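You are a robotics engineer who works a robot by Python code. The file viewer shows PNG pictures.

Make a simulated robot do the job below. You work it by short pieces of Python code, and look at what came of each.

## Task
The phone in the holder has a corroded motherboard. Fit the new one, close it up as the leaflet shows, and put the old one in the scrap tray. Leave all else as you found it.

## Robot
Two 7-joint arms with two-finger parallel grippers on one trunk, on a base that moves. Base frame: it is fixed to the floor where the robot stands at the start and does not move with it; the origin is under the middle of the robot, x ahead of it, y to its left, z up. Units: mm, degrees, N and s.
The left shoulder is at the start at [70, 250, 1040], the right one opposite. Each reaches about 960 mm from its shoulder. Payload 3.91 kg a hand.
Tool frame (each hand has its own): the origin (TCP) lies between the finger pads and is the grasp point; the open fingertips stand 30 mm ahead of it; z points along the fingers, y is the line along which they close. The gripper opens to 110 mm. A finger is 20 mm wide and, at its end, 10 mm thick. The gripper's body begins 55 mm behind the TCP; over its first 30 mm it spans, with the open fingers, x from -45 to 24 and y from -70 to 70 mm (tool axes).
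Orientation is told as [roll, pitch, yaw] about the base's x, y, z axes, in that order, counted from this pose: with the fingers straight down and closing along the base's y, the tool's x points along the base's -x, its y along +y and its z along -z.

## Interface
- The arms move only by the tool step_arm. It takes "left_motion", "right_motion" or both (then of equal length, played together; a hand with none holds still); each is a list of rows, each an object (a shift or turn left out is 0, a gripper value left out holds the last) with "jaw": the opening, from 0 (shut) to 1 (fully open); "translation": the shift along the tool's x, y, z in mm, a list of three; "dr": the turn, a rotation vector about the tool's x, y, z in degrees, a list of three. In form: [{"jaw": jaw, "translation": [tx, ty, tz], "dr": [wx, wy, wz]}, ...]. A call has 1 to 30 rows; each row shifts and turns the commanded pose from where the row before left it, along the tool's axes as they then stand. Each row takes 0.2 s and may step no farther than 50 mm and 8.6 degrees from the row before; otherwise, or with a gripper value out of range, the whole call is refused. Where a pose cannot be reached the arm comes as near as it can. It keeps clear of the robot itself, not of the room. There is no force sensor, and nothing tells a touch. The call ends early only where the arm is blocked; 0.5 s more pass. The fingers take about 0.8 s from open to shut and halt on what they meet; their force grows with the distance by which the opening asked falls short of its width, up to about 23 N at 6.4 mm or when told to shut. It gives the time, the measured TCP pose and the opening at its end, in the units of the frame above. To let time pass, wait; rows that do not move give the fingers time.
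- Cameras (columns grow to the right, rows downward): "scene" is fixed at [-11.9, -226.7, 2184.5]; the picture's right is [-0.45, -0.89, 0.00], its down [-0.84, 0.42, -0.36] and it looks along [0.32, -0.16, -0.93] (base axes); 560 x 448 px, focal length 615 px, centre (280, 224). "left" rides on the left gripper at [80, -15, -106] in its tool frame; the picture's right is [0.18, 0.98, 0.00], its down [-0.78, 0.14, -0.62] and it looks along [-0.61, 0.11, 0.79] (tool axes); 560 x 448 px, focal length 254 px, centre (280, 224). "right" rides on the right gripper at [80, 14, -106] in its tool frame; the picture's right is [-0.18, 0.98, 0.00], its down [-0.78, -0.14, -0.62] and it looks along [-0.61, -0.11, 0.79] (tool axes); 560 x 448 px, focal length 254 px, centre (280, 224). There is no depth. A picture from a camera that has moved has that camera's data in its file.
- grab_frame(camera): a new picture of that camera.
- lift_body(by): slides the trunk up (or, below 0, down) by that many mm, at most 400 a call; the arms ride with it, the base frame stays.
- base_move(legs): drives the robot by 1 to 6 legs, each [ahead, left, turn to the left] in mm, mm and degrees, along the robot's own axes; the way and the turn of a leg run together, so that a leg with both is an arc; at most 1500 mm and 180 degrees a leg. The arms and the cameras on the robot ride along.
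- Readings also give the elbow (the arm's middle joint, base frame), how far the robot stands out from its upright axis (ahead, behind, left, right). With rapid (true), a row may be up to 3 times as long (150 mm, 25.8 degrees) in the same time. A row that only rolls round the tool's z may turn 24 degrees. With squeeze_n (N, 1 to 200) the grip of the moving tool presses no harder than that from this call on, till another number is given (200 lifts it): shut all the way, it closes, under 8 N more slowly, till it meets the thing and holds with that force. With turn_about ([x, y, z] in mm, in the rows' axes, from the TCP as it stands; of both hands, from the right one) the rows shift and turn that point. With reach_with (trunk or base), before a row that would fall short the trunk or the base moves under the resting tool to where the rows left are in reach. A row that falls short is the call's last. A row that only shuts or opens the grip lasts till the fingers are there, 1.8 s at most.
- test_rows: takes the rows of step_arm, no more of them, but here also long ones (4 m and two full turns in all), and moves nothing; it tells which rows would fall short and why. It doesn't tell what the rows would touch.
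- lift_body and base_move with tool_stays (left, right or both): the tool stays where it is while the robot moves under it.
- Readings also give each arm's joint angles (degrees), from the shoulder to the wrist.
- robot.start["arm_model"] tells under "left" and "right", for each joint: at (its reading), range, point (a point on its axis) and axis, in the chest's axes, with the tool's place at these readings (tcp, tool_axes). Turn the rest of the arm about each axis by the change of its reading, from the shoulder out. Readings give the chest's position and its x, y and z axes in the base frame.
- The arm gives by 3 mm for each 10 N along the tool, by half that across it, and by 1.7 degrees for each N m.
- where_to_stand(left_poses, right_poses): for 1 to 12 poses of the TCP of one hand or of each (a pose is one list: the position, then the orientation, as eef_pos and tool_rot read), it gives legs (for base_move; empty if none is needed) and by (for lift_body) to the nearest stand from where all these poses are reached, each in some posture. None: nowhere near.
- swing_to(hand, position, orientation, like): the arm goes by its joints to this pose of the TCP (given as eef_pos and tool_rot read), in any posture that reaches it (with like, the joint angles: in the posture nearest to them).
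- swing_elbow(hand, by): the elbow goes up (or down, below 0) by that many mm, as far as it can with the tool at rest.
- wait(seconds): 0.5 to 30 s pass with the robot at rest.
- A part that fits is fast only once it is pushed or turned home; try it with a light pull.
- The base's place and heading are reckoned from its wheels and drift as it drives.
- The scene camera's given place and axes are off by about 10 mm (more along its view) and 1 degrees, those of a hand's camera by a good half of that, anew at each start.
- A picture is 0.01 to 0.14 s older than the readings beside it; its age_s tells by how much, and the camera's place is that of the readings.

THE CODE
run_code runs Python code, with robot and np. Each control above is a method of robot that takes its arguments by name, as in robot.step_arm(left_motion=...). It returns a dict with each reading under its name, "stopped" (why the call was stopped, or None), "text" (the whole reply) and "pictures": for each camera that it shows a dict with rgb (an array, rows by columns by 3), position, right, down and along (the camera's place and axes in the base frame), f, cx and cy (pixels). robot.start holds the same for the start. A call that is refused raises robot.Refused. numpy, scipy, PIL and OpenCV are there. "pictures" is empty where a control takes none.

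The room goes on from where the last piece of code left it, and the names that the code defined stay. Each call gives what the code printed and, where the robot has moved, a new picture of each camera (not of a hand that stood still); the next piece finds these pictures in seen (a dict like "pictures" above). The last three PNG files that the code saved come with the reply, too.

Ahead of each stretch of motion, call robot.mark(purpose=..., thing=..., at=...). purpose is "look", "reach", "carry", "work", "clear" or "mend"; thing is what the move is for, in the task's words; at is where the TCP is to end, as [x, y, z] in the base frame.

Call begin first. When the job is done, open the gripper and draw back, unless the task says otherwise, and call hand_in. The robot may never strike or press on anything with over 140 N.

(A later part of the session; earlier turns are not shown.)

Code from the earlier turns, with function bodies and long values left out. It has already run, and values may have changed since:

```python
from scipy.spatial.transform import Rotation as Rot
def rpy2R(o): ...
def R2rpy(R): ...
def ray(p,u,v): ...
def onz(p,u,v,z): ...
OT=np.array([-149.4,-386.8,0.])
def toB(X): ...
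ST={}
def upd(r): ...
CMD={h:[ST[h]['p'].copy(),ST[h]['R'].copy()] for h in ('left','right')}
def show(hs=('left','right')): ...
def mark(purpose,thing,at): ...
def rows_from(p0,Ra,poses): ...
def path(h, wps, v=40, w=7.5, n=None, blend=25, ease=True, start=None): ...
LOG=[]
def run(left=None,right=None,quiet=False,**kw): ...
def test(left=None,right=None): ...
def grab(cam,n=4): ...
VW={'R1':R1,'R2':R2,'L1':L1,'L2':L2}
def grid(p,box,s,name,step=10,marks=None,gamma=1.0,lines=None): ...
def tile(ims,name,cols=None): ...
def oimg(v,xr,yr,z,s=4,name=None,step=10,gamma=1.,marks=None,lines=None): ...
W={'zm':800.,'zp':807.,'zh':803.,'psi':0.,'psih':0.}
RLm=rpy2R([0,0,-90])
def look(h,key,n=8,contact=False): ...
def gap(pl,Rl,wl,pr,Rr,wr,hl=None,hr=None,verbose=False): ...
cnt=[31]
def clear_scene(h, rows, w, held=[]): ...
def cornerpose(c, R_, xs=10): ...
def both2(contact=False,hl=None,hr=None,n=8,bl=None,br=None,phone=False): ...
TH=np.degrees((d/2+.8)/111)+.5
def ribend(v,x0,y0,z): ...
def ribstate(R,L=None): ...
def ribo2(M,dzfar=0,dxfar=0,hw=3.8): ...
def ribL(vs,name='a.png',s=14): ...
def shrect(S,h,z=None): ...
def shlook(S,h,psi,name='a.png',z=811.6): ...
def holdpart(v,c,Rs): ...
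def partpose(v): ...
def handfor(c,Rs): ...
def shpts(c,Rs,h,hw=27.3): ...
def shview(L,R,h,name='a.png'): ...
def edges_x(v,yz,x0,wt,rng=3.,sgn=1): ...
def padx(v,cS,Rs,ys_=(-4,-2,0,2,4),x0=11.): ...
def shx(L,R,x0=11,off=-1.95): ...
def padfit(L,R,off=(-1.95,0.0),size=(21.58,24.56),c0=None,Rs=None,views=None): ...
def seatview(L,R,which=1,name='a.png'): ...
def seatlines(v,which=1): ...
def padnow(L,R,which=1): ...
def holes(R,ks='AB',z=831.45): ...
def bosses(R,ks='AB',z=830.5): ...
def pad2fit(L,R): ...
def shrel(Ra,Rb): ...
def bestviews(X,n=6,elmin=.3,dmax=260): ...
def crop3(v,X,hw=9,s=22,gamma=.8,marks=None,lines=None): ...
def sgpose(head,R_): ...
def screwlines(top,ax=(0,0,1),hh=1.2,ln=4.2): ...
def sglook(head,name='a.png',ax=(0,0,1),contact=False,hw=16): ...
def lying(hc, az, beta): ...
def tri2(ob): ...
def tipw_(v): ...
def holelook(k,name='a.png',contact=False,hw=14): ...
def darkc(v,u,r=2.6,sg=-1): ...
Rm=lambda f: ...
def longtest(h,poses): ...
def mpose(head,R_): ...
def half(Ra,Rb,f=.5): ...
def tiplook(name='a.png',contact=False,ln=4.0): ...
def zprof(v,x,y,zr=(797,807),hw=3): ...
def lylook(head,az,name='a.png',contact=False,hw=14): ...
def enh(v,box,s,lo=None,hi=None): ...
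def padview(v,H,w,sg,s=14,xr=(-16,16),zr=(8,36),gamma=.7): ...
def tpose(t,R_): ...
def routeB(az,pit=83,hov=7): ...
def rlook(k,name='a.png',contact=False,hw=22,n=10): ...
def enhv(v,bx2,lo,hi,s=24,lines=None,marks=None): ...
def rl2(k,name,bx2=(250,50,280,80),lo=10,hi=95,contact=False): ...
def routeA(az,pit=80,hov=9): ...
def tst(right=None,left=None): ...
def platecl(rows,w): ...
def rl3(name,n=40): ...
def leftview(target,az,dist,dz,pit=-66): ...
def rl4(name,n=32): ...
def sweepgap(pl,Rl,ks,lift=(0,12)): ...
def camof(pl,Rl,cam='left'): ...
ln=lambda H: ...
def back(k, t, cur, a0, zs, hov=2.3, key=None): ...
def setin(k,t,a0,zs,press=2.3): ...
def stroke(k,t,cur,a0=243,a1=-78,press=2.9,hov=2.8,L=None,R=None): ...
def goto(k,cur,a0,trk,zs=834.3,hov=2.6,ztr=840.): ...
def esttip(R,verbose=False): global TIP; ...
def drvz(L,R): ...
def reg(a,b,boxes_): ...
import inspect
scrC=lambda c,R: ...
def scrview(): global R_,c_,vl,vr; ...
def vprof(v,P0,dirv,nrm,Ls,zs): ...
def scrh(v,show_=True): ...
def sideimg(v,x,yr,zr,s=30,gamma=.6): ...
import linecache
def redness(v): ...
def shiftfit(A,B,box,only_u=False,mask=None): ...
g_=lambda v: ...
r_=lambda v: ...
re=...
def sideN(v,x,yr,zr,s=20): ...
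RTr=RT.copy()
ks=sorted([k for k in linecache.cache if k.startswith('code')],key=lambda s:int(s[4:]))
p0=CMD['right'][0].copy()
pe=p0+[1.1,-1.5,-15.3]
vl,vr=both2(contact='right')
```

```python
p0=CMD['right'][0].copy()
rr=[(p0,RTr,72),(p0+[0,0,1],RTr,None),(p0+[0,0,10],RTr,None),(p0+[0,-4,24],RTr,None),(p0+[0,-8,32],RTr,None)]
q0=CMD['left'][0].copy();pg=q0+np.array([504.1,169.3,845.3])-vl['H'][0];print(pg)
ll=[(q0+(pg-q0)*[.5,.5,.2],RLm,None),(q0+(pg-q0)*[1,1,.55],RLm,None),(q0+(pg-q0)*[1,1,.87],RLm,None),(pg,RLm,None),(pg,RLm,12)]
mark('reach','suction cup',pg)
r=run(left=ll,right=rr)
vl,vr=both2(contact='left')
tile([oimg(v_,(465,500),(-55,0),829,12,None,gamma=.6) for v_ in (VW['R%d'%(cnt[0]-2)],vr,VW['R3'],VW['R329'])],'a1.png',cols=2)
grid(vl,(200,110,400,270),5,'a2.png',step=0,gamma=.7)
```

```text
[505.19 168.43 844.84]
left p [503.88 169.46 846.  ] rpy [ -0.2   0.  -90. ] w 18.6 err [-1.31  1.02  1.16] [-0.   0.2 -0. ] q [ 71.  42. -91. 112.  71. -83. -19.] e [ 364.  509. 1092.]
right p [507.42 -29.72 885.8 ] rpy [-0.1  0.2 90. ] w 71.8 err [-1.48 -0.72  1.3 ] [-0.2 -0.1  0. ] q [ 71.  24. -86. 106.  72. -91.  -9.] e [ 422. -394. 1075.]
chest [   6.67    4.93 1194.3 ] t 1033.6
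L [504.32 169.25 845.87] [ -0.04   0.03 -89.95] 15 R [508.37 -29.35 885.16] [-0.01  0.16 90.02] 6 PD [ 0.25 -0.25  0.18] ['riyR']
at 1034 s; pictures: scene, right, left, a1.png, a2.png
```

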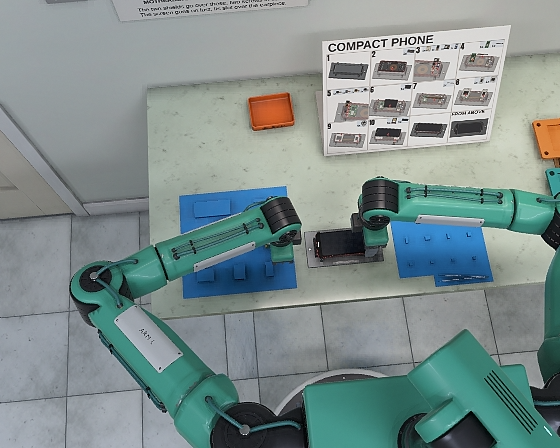

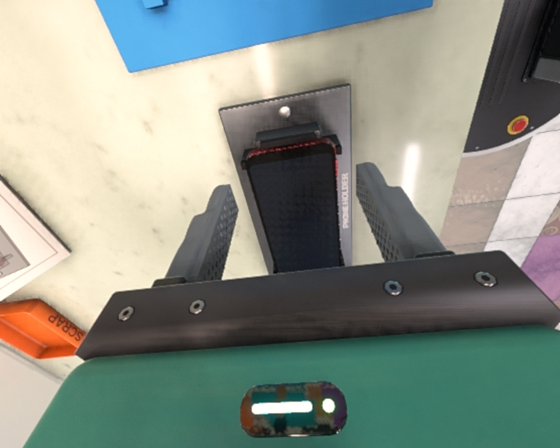

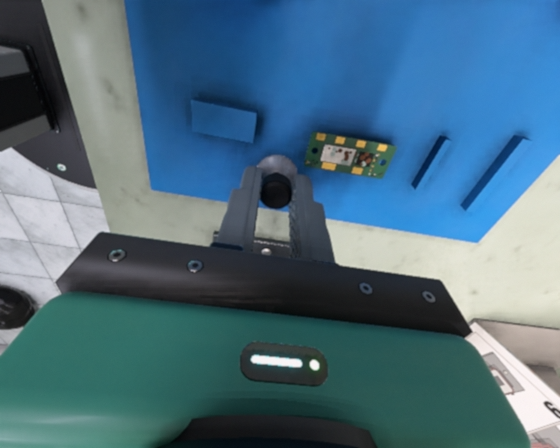

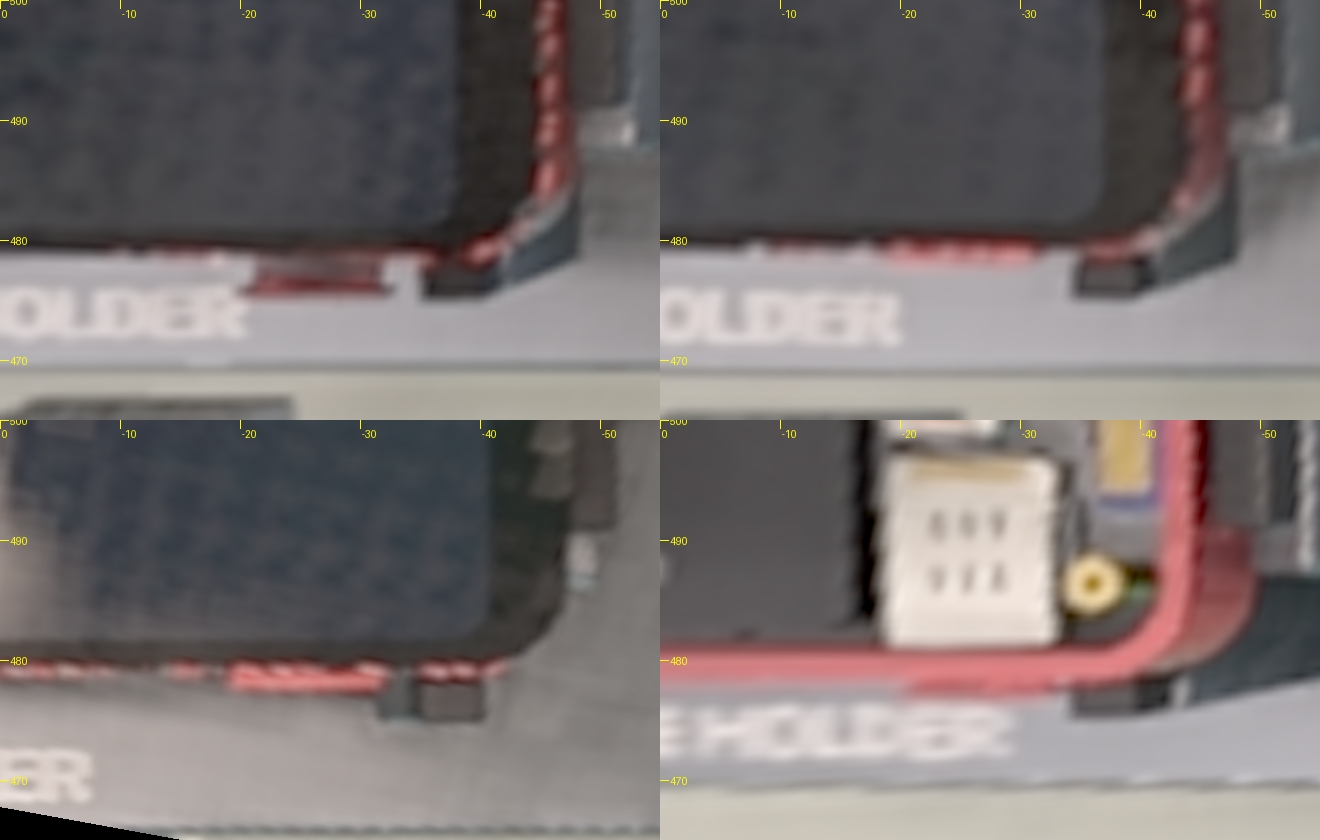

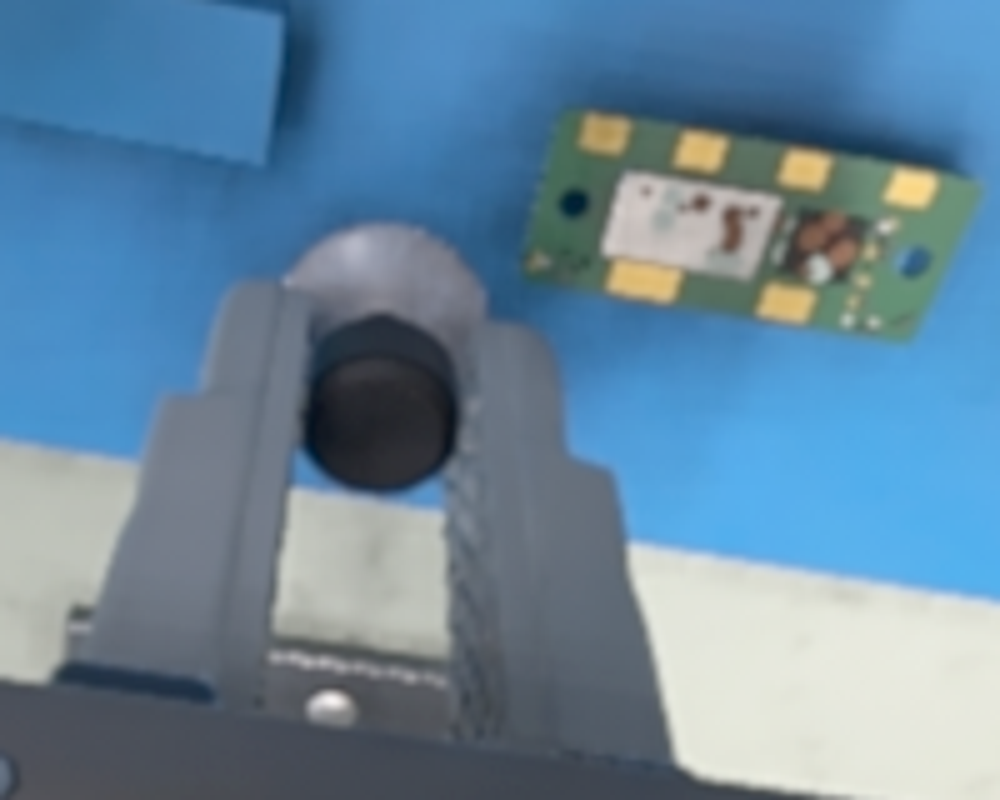

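```python
q0=CMD['left'][0].copy();off=q0-vl['H'][0];print(off)
ph=np.array([501.6,382.3,845.87])+off*[.5,.5,1]
ll=path('left',[(q0+[0,3,30],RLm),(ph+[0,-6,32],RLm),(ph+[0,0,2.0],RLm)],v=30,blend=14)
rr=path('right',[(CMD['right'][0]+[0,-20,40],RTr),(np.array([490,-150,985.]),rpy2R([0,-15,90]))],v=24,blend=20)
n=max(len(ll),len(rr));lf=ll+[ll[-1][:2]+(None,)]*(n-len(ll));rf=rr+[rr[-1][:2]+(None,)]*(n-len(rr))
for a,b in zip(lf,rf): print(a[0],b[0])
test(left=lf,right=rf)
mark('carry','suction cup, back to its place',ph)
r=run(left=lf,right=rf)
vl,vr=both2()
grid(vl,(140,60,440,280),4,'a2.png',step=0,gamma=.7)
```

```text
[ 0.87 -0.82 -1.03]
[505.19 169.9  859.51] [508.9  -34.24 894.98]
[504.97 185.49 874.98] [508.61 -45.43 915.23]
[504.52 214.95 875.27] [506.58 -61.05 931.21]
[504.06 244.42 875.56] [502.99 -80.56 943.4 ]
[503.61 273.89 875.85] [ 499.28 -100.4   955.29]
[503.16 303.35 876.13] [ 495.57 -120.24  967.17]
[502.7  332.82 876.42] [ 491.86 -140.08  979.06]
[502.25 362.25 876.67] [ 490. -150.  985.]
[502.04 379.   861.29] [ 490. -150.  985.]
[502.04 381.89 846.84] [ 490. -150.  985.]
every row is in reach
left p [500.49 382.95 847.3 ] rpy [ -0.2   0.  -89.9] w 18.6 err [-1.54  1.06  0.46] [-0.   0.2  0.1] q [ 69.  68. -89. 111.  76. -76. -46.] e [ 226.  618. 1137.]
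right p [ 489.09 -149.99  984.8 ] rpy [ -0.6 -14.8  90.1] w 71.8 err [-0.91  0.01 -0.2 ] [-0.2  -0.58 -0.05] q [ 72.  49. -73. 121.  86. -85. -20.] e [ 338. -533. 1116.]
chest [   6.51    4.23 1193.  ] t 1036.7
L [500.69 383.6  847.1 ] [ -0.12   0.03 -89.96] 9 R [ 489.24 -149.55  984.53] [ -0.41 -14.86  90.07] 15 PD [0.14 0.09 0.16] ['roxN', 'riyR']
at 1037 s; pictures: scene, right, left, a2.png
```

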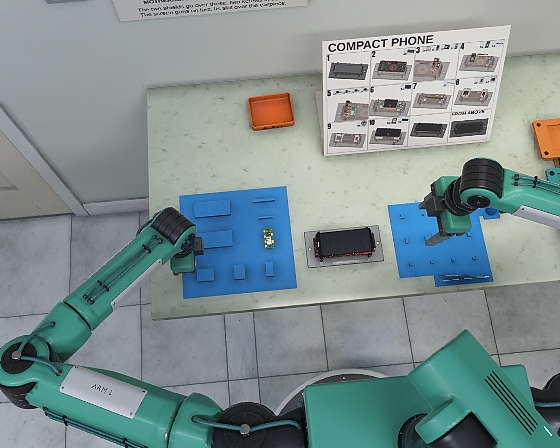

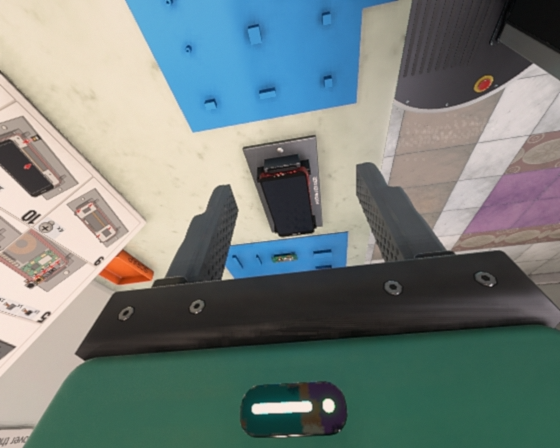

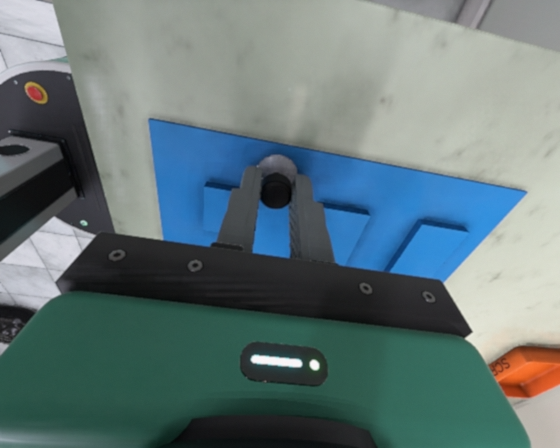

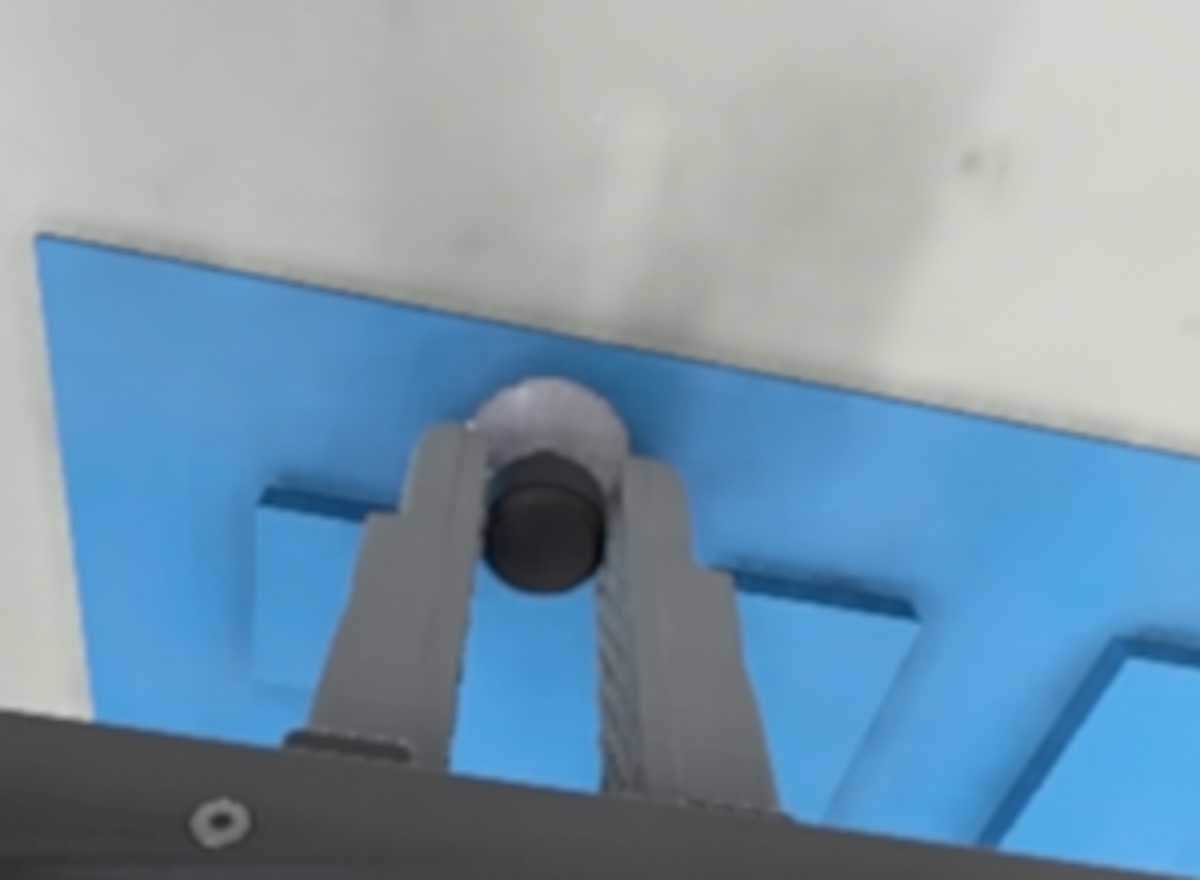

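```python
print({s_:round(W['Pmb.'+s_],1) for s_ in ('x0','x1','y0','y1')},{s_:round(W['Paer.'+s_],1) for s_ in ('x0','x1','y0','y1')},{s_:round(W['Pbat.'+s_],1) for s_ in ('x0','x1','y0','y1')})
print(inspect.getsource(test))
def reach1(h,p,R):
    r=robot.test_rows(**{h+'_motion':rows_from(*CMD[h],[(np.array(p,float),R,None)])});return r['text'][:230].replace('\n',' ')
for pit in (-15,-25,-35,-45):
    R_t=rpy2R([0,pit,0])
    print(pit,'board',reach1('left',cornerpose([544.6,194.4,806],R_t),R_t))
    for xx in (865,880):
        print(pit,xx,reach1('left',cornerpose([xx,165,803],R_t),R_t))
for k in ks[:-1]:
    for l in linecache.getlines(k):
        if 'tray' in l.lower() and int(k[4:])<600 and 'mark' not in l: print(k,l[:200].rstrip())
```

```text
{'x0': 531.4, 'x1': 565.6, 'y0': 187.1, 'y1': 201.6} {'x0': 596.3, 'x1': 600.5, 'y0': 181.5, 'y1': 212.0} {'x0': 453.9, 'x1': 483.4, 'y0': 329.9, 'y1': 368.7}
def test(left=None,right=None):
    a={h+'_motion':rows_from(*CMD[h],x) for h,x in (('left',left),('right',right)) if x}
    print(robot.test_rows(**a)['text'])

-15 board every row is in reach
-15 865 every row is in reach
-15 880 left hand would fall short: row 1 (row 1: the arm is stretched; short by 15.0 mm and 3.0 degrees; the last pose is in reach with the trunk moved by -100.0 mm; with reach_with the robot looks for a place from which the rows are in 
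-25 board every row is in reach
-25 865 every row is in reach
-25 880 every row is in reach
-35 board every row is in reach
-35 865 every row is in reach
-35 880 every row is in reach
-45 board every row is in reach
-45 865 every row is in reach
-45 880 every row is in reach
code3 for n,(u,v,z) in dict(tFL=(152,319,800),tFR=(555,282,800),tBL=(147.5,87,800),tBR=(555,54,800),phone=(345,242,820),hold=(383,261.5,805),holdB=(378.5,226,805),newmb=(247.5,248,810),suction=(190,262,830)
at 1037 s; pictures: scene
```

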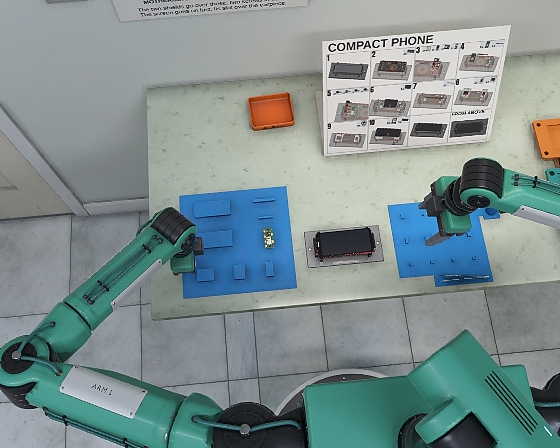

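```python
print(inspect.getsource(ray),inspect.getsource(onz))
sc=grab('scene',8)
print('scene check: plate corners',onz(sc,304.5,231.5,804.5),onz(sc,384,262,804.5),'mat',onz(sc,286.5,186,802.5),onz(sc,179.5,195.5,802.5))
for nm,u,v_,z in (('lf BL',324,156,800),('lf BR',489,140,800),('tray NL',250,131,822),('tray NR',294,125.5,822),('tray FL',247.5,97,822),('tray FR',291,92.5,822)): print(nm,onz(sc,u,v_,z))
grid(sc,(235,30,345,170),8,'a1.png',step=10)
kk=[k for k in VW if k[0]=='R' and k[1:].isdigit()][-8:];print(kk,[VW[k]['position'].round() for k in kk])
tile([grid(VW[k],(0,150,200,400),3.4,None,step=20,gamma=.8) for k in (kk[-1],kk[-2])],'a2.png')
tile([grid(VW['L509'],(440,280,560,400),5,None,step=20,gamma=.8),grid(VW['R509'],(0,130,160,290),5,None,step=20,gamma=.8)],'a3.png')
```

```text
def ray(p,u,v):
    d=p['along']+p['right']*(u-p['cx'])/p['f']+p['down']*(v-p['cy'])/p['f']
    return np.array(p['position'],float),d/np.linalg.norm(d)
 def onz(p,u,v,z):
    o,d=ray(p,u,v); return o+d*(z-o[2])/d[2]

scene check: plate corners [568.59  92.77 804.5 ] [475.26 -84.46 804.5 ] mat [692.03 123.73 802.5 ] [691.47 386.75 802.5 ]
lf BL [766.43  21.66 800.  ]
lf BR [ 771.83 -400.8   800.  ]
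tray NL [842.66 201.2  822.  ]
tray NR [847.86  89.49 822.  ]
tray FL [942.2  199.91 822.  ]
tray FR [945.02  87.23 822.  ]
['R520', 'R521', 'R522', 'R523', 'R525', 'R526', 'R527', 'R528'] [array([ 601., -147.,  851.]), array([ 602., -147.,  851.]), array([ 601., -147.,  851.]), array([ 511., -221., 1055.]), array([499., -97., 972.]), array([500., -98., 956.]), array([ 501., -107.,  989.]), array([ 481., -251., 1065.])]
at 1037 s; pictures: a1.png, a2.png, a3.png
```

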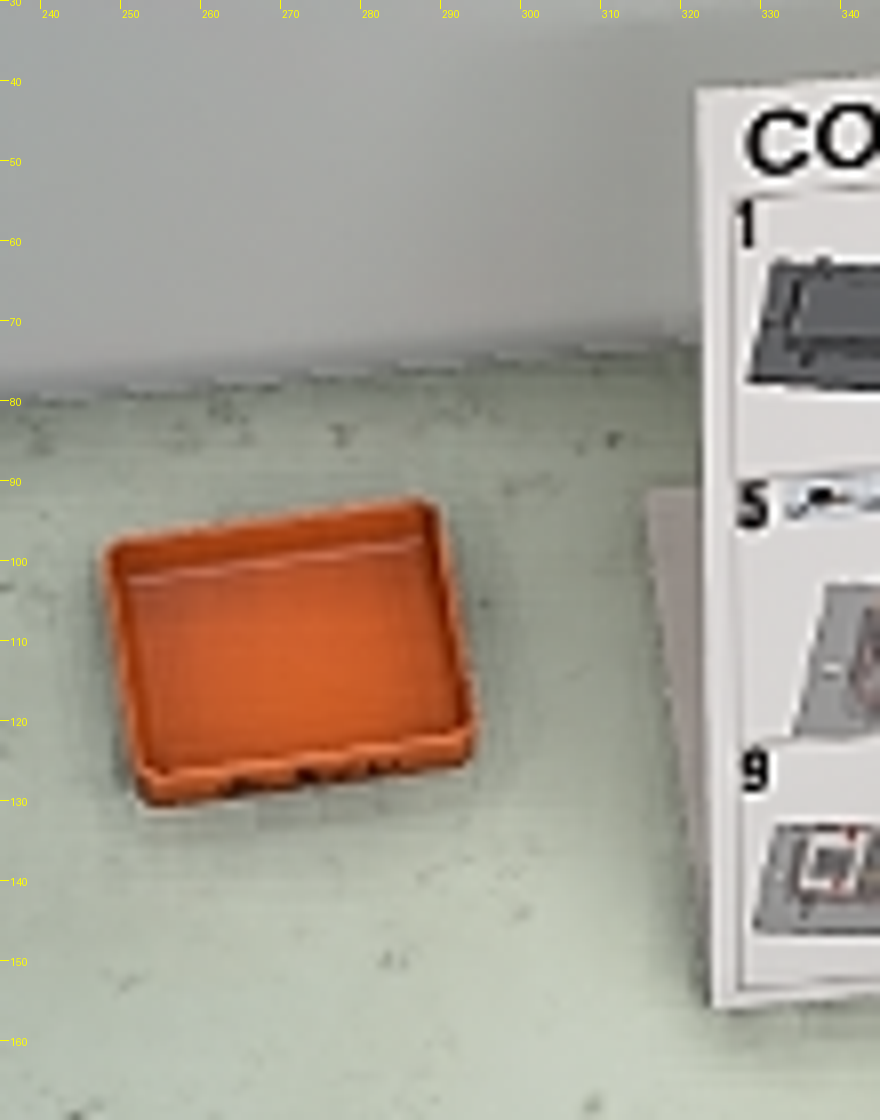

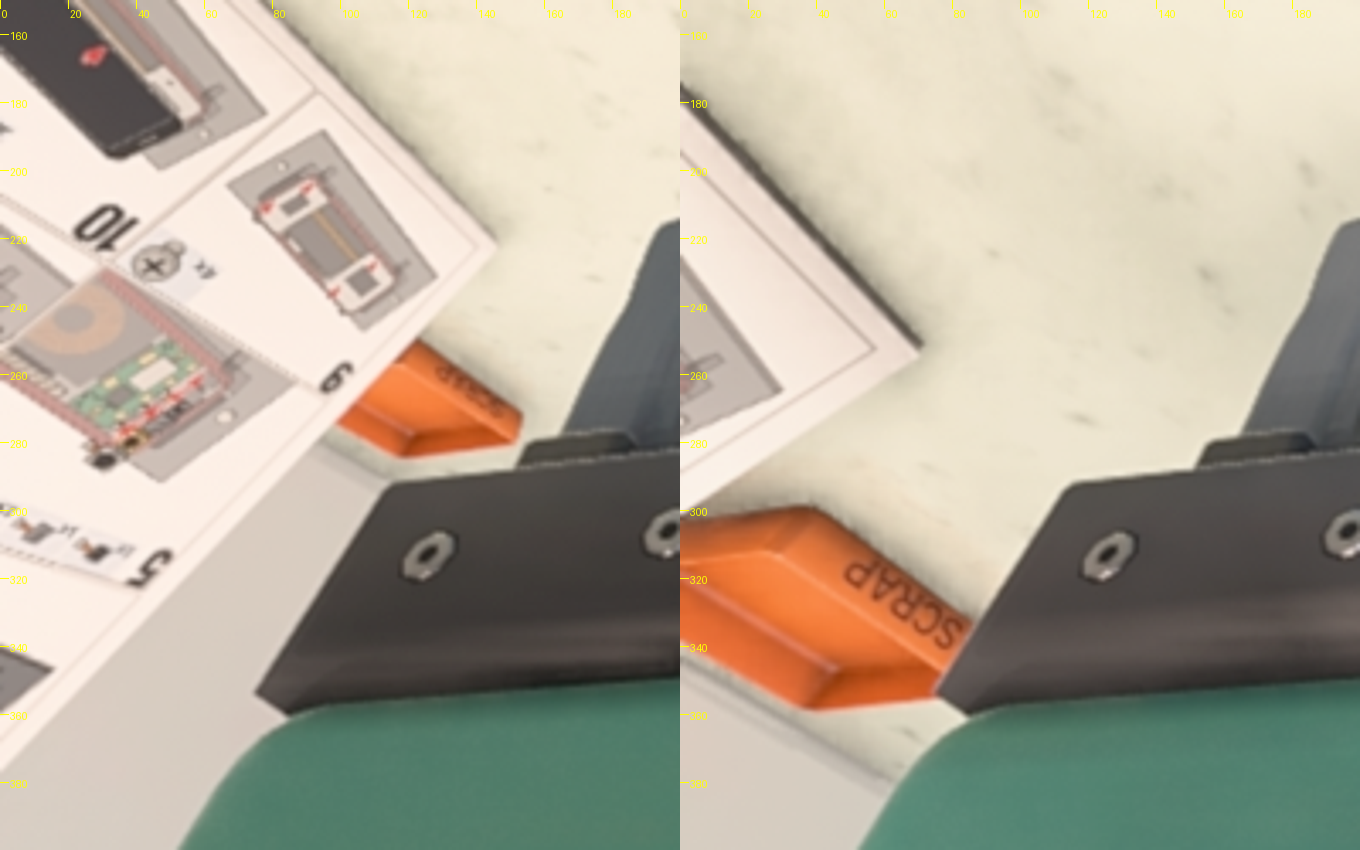

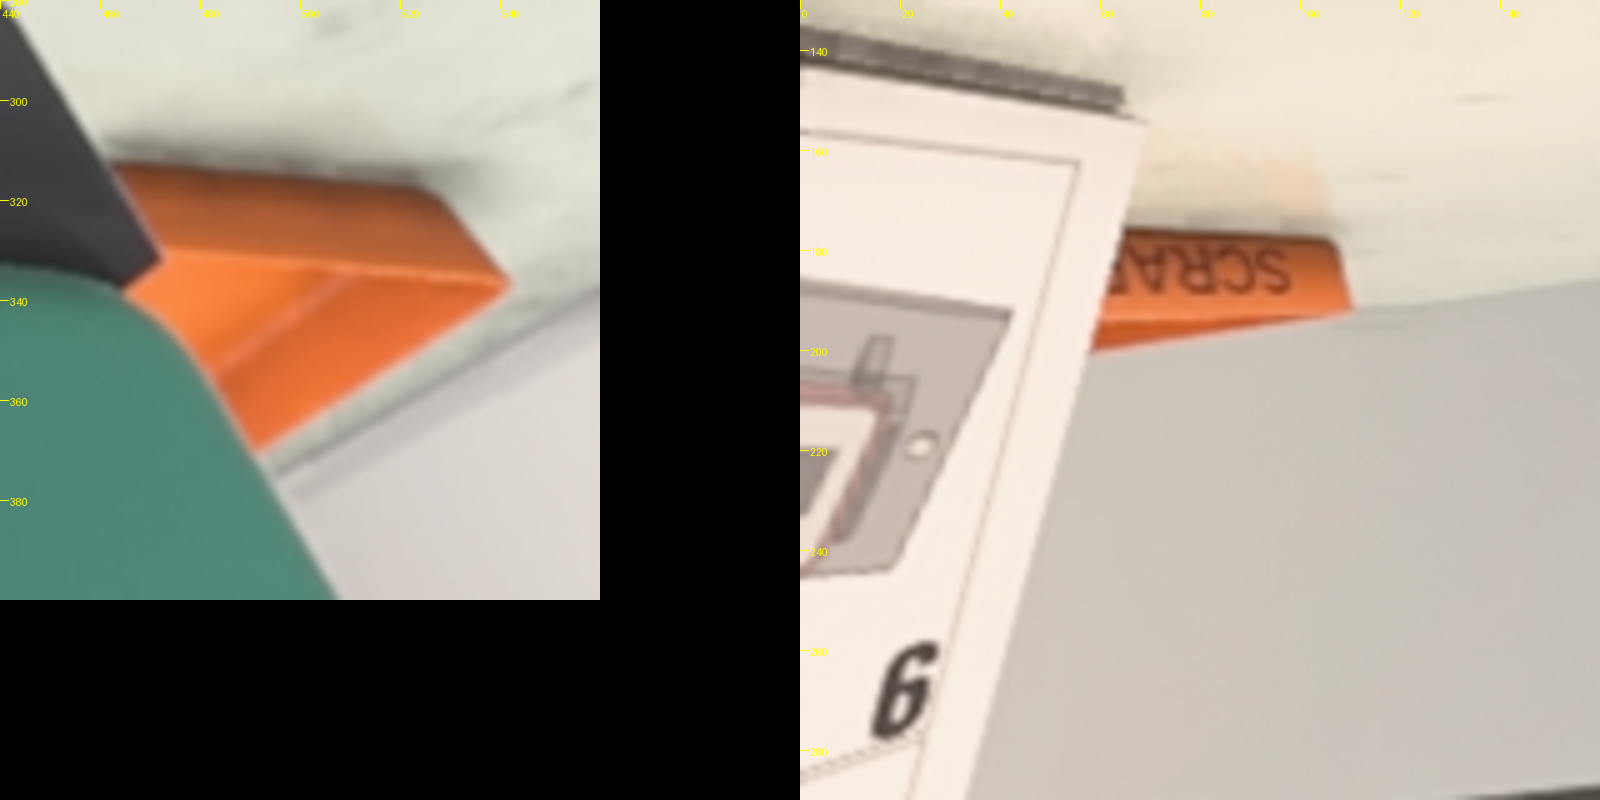

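```python
q0=CMD['left'][0].copy();qd=q0+[.5,-.6,-1.6]
Rb=rpy2R([0,-20,0]);pb=cornerpose([541.5,194.4,805.5],Rb);print(pb)
l1=[(qd,RLm,None),(qd,RLm,32),(qd+[0,0,1],RLm,None)]
l2=path('left',[(qd+[0,0,30],RLm),(qd+[6,-45,42],rpy2R([0,-4,-68])),(pb+[-8,14,40],Rb),(pb+[-3,0,16],Rb)],v=26,w=8,blend=12,start=l1[-1][:2])
for a in l2: print(a[0],R2rpy(a[1]),round(gap(a[0],a[1],32,ST['right']['p'],ST['right']['R'],72)))
print(clear_scene('left',l2,32))
test(left=l1+l2+[(pb,Rb,None)])
```

```text
[540.64 194.4  837.11]
[502.54 381.29 858.96] [  0.   0. -90.] 450
[503.32 375.42 876.49] [  0.08  -0.5  -87.23] 443
[505.39 359.86 880.96] [  0.19  -1.9  -79.53] 424
[507.5  344.1  885.16] [  0.11  -3.31 -71.82] 403
[509.9  329.04 886.67] [  0.51  -4.82 -64.21] 383
[512.61 314.66 885.53] [  1.37  -6.52 -56.7 ] 365
[515.32 300.28 884.39] [  1.99  -8.33 -49.19] 348
[518.03 285.9  883.25] [  2.37 -10.2  -41.66] 331
[520.74 271.53 882.11] [  2.5  -12.1  -34.09] 315
[523.45 257.15 880.97] [  2.38 -14.   -26.47] 301
[526.16 242.77 879.83] [  1.99 -15.87 -18.77] 287
[528.87 228.39 878.69] [  1.34 -17.67 -10.99] 274
[531.59 214.03 877.37] [  0.42 -19.37  -3.11] 262
[535.38 200.71 863.93] [  0. -20.   0.] 253
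[537.64 194.4  853.11] [  0. -20.   0.] 249
[(99, 27), (99, 45), (99, 49), (99, 53), (99, 54), (99, 52), (99, 51), (99, 49), (99, 48), (99, 47), (99, 46), (99, 45), (99, 44), (99, 31), (99, 20)]
every row is in reach
at 1037 s; pictures: scene
```

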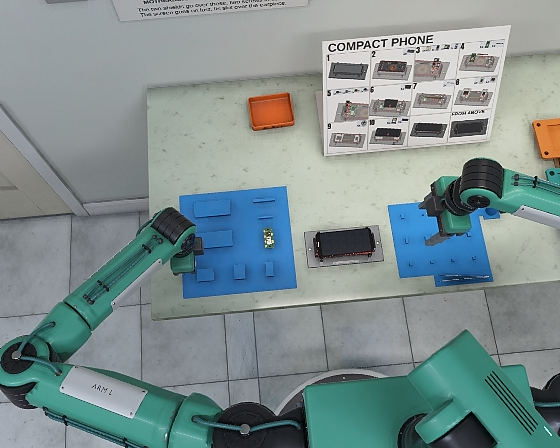

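```python
r=run(left=l1[:1],quiet=True)
mark('reach','old motherboard',pb)
r=run(left=l1[1:]+l2)
vl,vr=both2()
oimg(vl,(505,585),(150,240),811.8,10,'a1.png',gamma=.7,marks=[(544.6,194.4)])
```

```text
left p [536.58 194.72 854.4 ] rpy [ -0.2 -19.9  -0. ] w 31.3 err [-1.06  0.32  1.29] [-0.19  0.1  -0.07] q [ 64.  48. -85. 118.  48. -79.  73.] e [ 327.  538. 1071.]
chest [   5.17    3.82 1192.3 ] t 1041.3
L [537.07 194.29 853.5 ] [ -0.05 -19.98  -0.09] 18 R [ 489.19 -149.96  984.46] [ -0.4  -14.87  90.07] 15 PD [0.14 0.09 0.16] ['roxN', 'riyR']
at 1041 s; pictures: scene, left, a1.png
```

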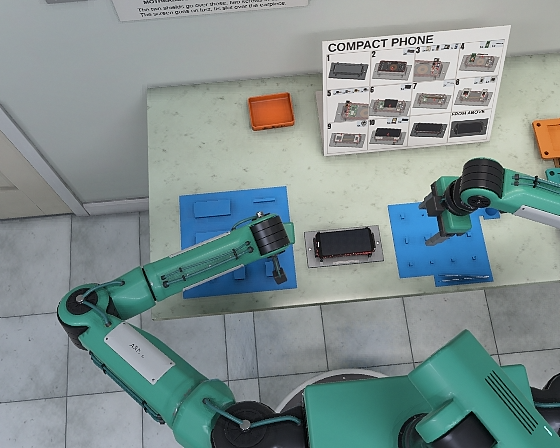

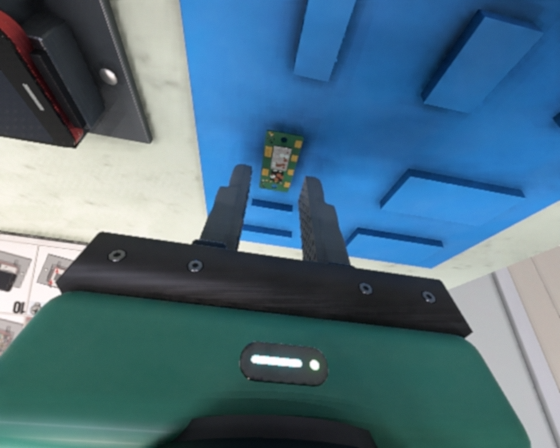

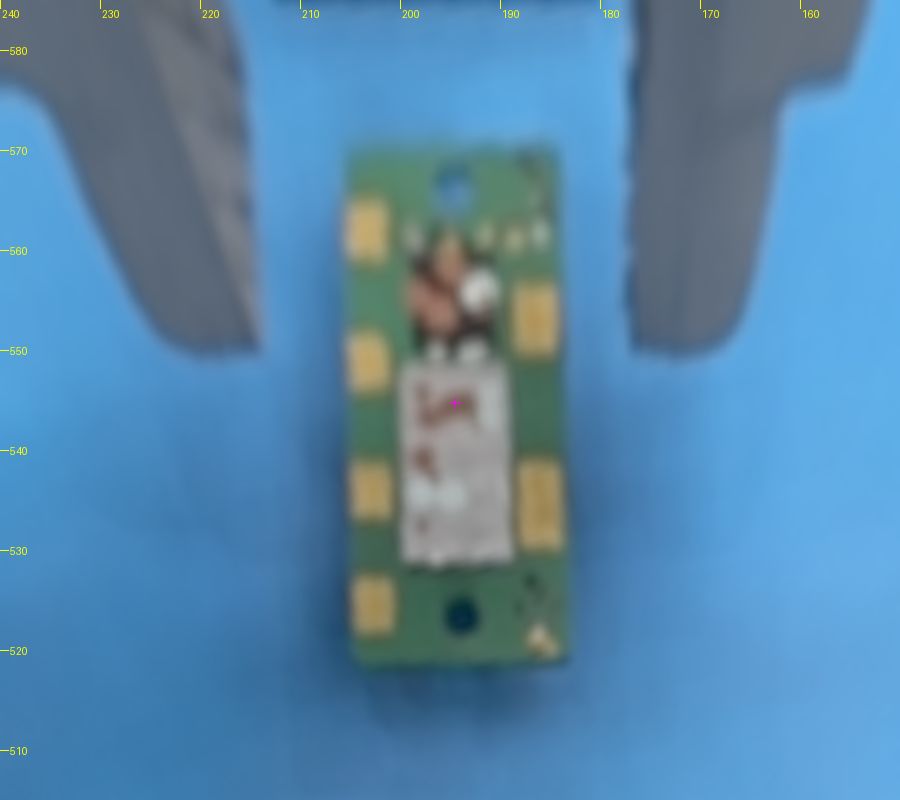

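```python
q0=CMD['left'][0].copy();qg=q0+pb-vl['H'][0];Rb2=rpy2R([0,-20,.8])
r=run(left=[(q0+(qg-q0)*.35,Rb2,None),(q0+(qg-q0)*.8,Rb2,29),(qg,Rb2,None),(qg,Rb2,17)])
vl,vr=both2(contact='left');vg=vl
grid(vl,(200,120,360,250),7,'a1.png',step=0,gamma=.7)
```

```text
left p [539.66 194.52 836.7 ] rpy [ -0.1 -20.1   0.9] w 21.3 err [-1.55  0.01 -0.02] [-0.09 -0.1   0.07] q [ 63.  47. -86. 116.  47. -78.  74.] e [ 329.  534. 1061.]
chest [   5.21    3.72 1192.3 ] t 1042.8
L [539.56 194.39 837.02] [ -0.02 -20.06   0.74] 15 R [ 489.21 -150.14  984.48] [ -0.4  -14.88  90.07] 14 PD [0.25 0.09 0.18] ['riyR']
at 1043 s; pictures: scene, left, a1.png
```

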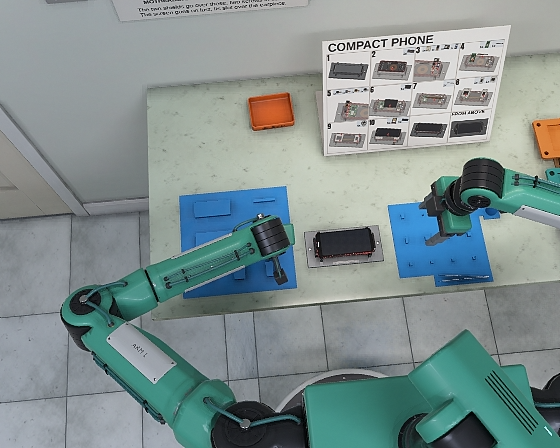

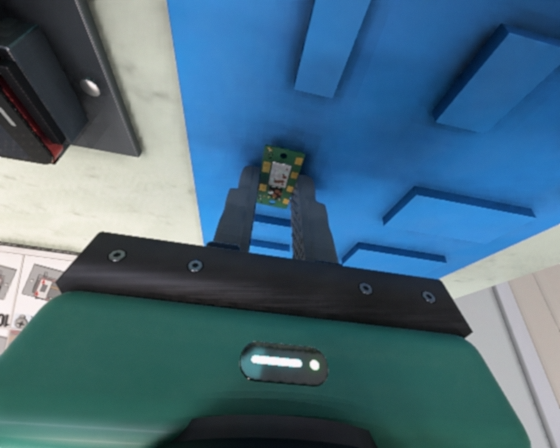

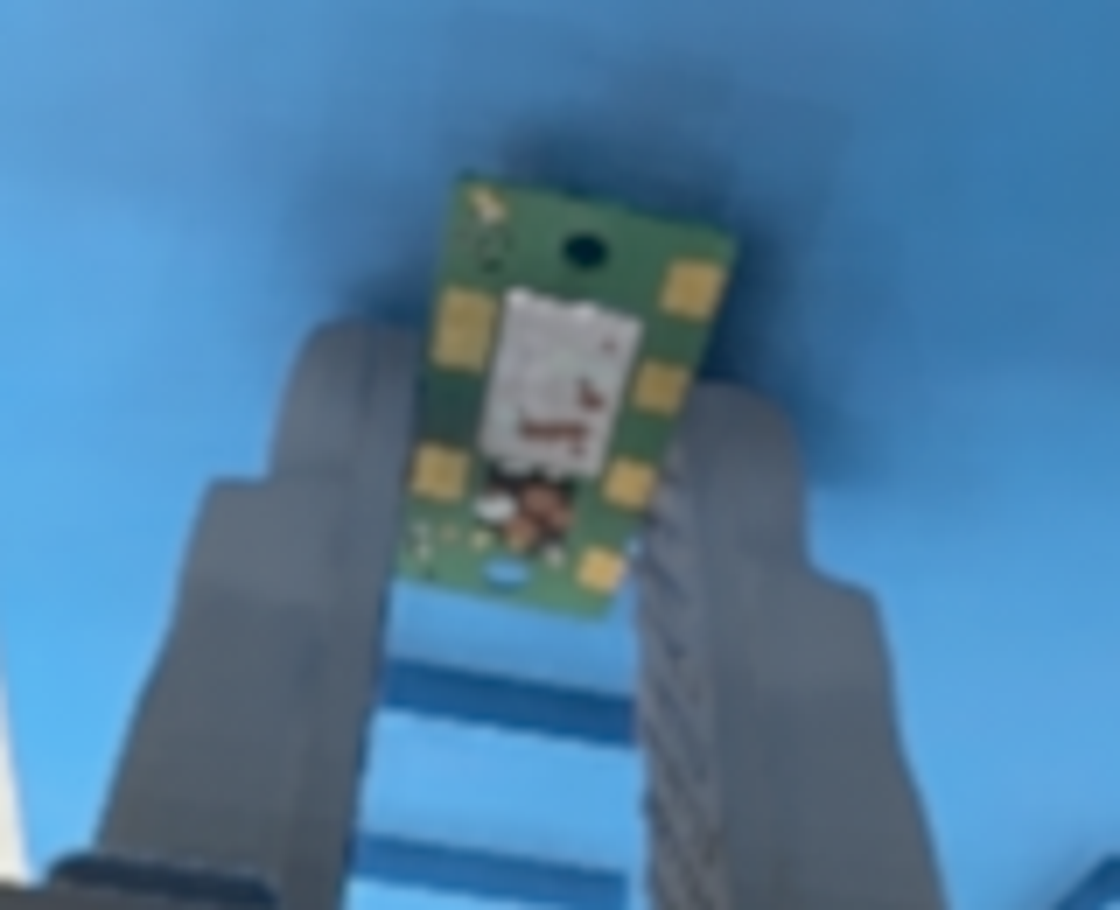

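```python
q0=CMD['left'][0].copy();Rt_=rpy2R([0,-25,0]);ptr_=cornerpose([874,162,804.5],Rt_);print(ptr_)
lc=path('left',[(q0+[3,0,22],Rb2),(np.array([790,170,874.]),rpy2R([0,-24,0])),(ptr_+[-14,0,36],Rt_),(ptr_+[0,0,17],Rt_)],v=30,blend=12)
for a in lc: print(a[0],R2rpy(a[1]),(a[0]+a[1]@[10,0,29.6]))
test(left=lc+[(ptr_,Rt_,None)])
```

```text
[870.38 162.   835.92]
[543.49 194.46 850.  ] [ -0.  -20.    0.8] [544.21 194.47 818.77]
[563.43 192.59 859.91] [ -0.   -20.31   0.74] [564.33 192.6  828.68]
[590.95 189.85 861.63] [ -0.   -20.76   0.65] [592.09 189.86 830.4 ]
[618.47 187.11 863.34] [ -0.01 -21.21   0.56] [619.85 187.12 832.12]
[645.98 184.36 865.05] [ -0.01 -21.66   0.47] [647.61 184.37 833.85]
[673.5  181.62 866.76] [ -0.01 -22.1    0.38] [675.37 181.63 835.57]
[701.02 178.87 868.47] [ -0.01 -22.55   0.29] [703.13 178.88 837.3 ]
[728.53 176.13 870.18] [ -0.01 -23.     0.2 ] [730.89 176.13 839.02]
[756.05 173.39 871.89] [ -0.   -23.45   0.11] [758.66 173.39 840.75]
[783.57 170.62 873.52] [ -0.   -23.9    0.02] [786.42 170.62 842.4 ]
[811.07 167.46 873.34] [  0.   -24.32   0.  ] [814.14 167.46 842.25]
[838.56 164.15 872.48] [  0.   -24.73   0.  ] [841.86 164.15 841.41]
[862.07 162.03 863.87] [  0. -25.   0.] [865.51 162.03 832.82]
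[870.38 162.   852.92] [  0. -25.   0.] [873.83 162.   821.86]
every row is in reach
at 1043 s; pictures: scene
```

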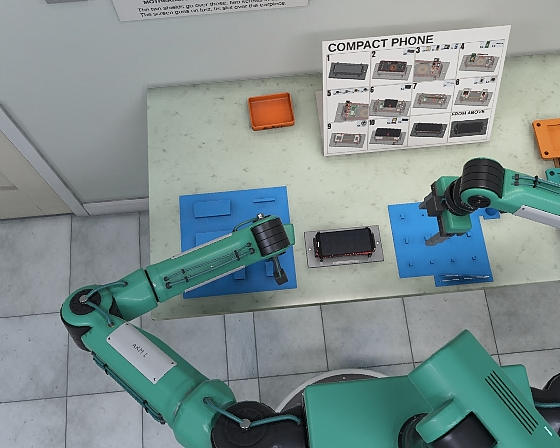

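```python
mark('carry','old motherboard, to the scrap tray',ptr_)
r=run(left=lc)
vl=look('left','Ltray',8);print(vl['H'][0])
grid(vl,(120,40,440,270),4,'a1.png',step=20,gamma=.8)
oimg(vl,(810,950),(90,235),822,7,'a2.png',gamma=.8)
```

```text
left p [869.8  161.99 855.1 ] rpy [ -0.1 -24.9  -0. ] w 21.3 err [-0.58 -0.01  2.18] [-0.09  0.1  -0.04] q [ 73.  12. -78.  40.  60. -61.  32.] e [ 450.  313. 1084.]
chest [   7.61    3.9  1193.4 ] t 1046.6
[869.9  162.2  853.76]
at 1047 s; pictures: scene, left, a1.png, a2.png
```

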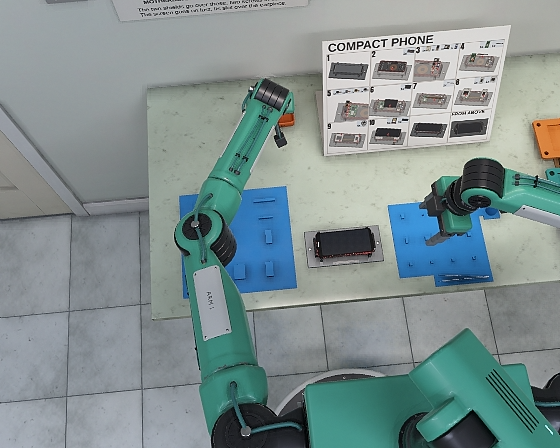

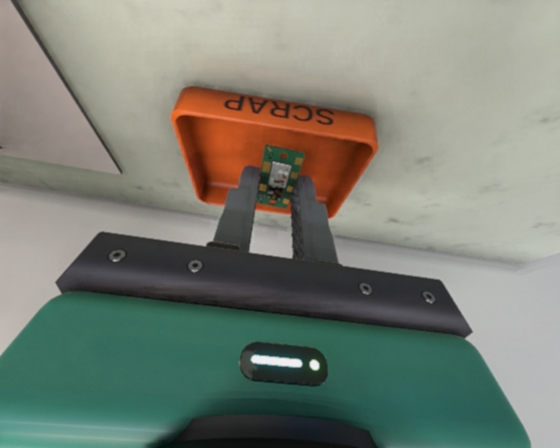

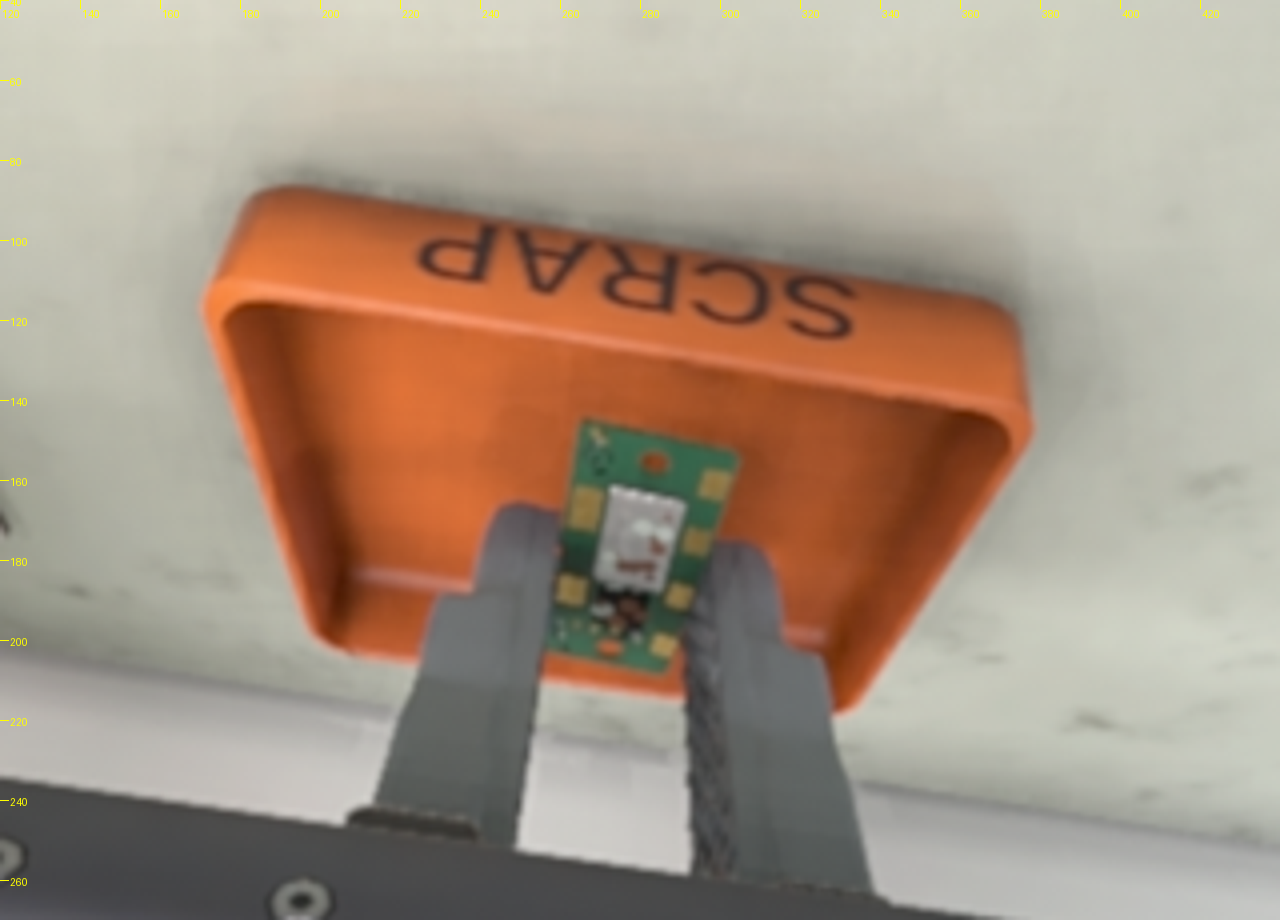

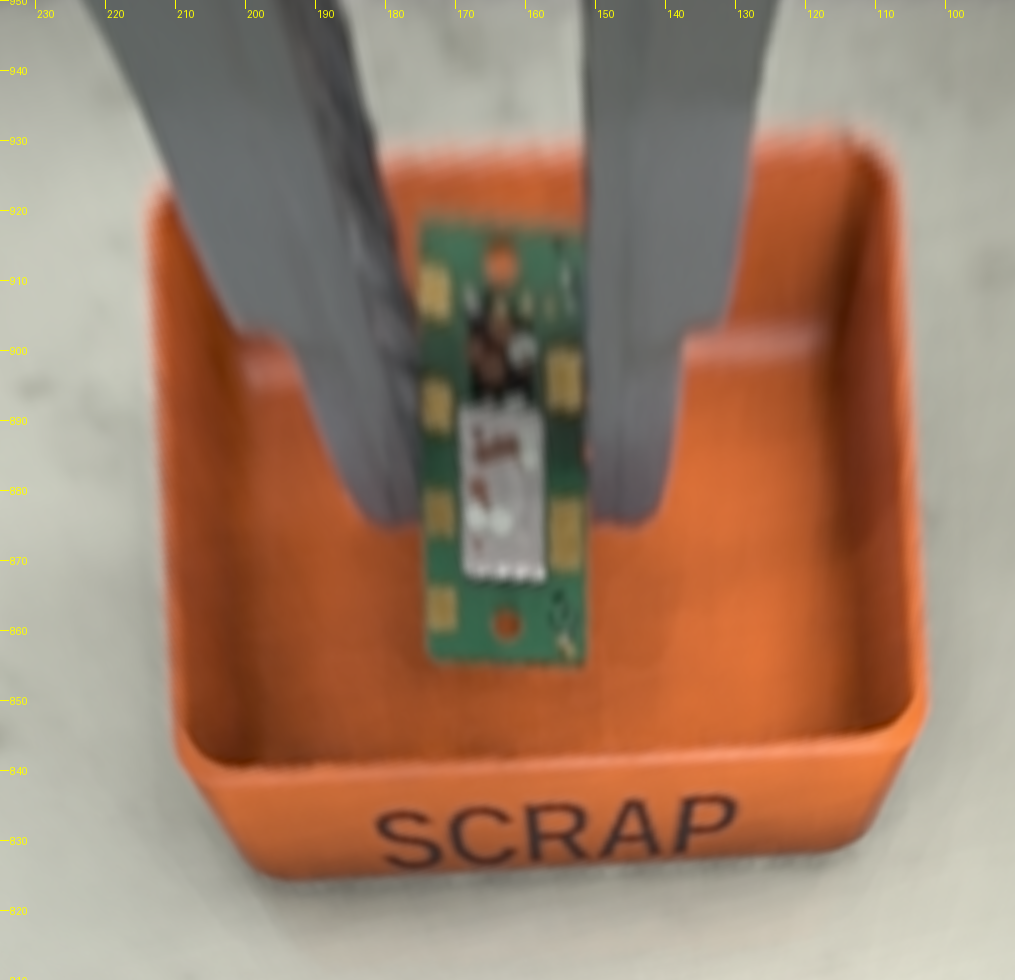

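```python
q0=CMD['left'][0].copy();qe=q0+[4,-2,-17.6]
lc=[(q0+(qe-q0)*f,Rt_,None) for f in (.3,.7,.93,1.)]
test(left=lc)
r=run(left=lc)
vl=look('left','Ltray2',8);print(vl['H'][0])
mark('clear','old motherboard, let go in the scrap tray',qe+[-20,0,45])
r=run(left=[(qe,Rt_,26),(qe,Rt_,32),(qe+[-2,0,8],Rt_,None),(qe+[-9,0,25],Rt_,None),(qe+[-20,0,45],Rt_,None)])
v2=look('left','Ltray3',8)
tile([grid(v_,(140,40,420,270),2.6,None,step=0,gamma=.8) for v_ in (vl,v2)],'a1.png')
oimg(v2,(810,950),(90,235),805,7,'a2.png',gamma=.8)
```

```text
every row is in reach
left p [873.34 160.88 835.5 ] rpy [ -0.2 -24.9  -0. ] w 21.3 err [-1.05  0.88  0.18] [-0.18  0.1  -0.08] q [ 72.  10. -77.  36.  60. -58.  30.] e [ 450.  300. 1076.]
chest [   7.61    3.9  1193.4 ] t 1047.7
[873.58 160.24 835.25]
left p [853.71 160.92 880.6 ] rpy [  0.2 -25.1  -0. ] w 32.1 err [-0.68  0.92  0.28] [ 0.18 -0.1   0.08] q [ 74.  16. -79.  50.  59. -64.  37.] e [ 449.  344. 1093.]
chest [   6.29    3.71 1194.6 ] t 1049.7
at 1050 s; pictures: scene, left, a1.png, a2.png
```

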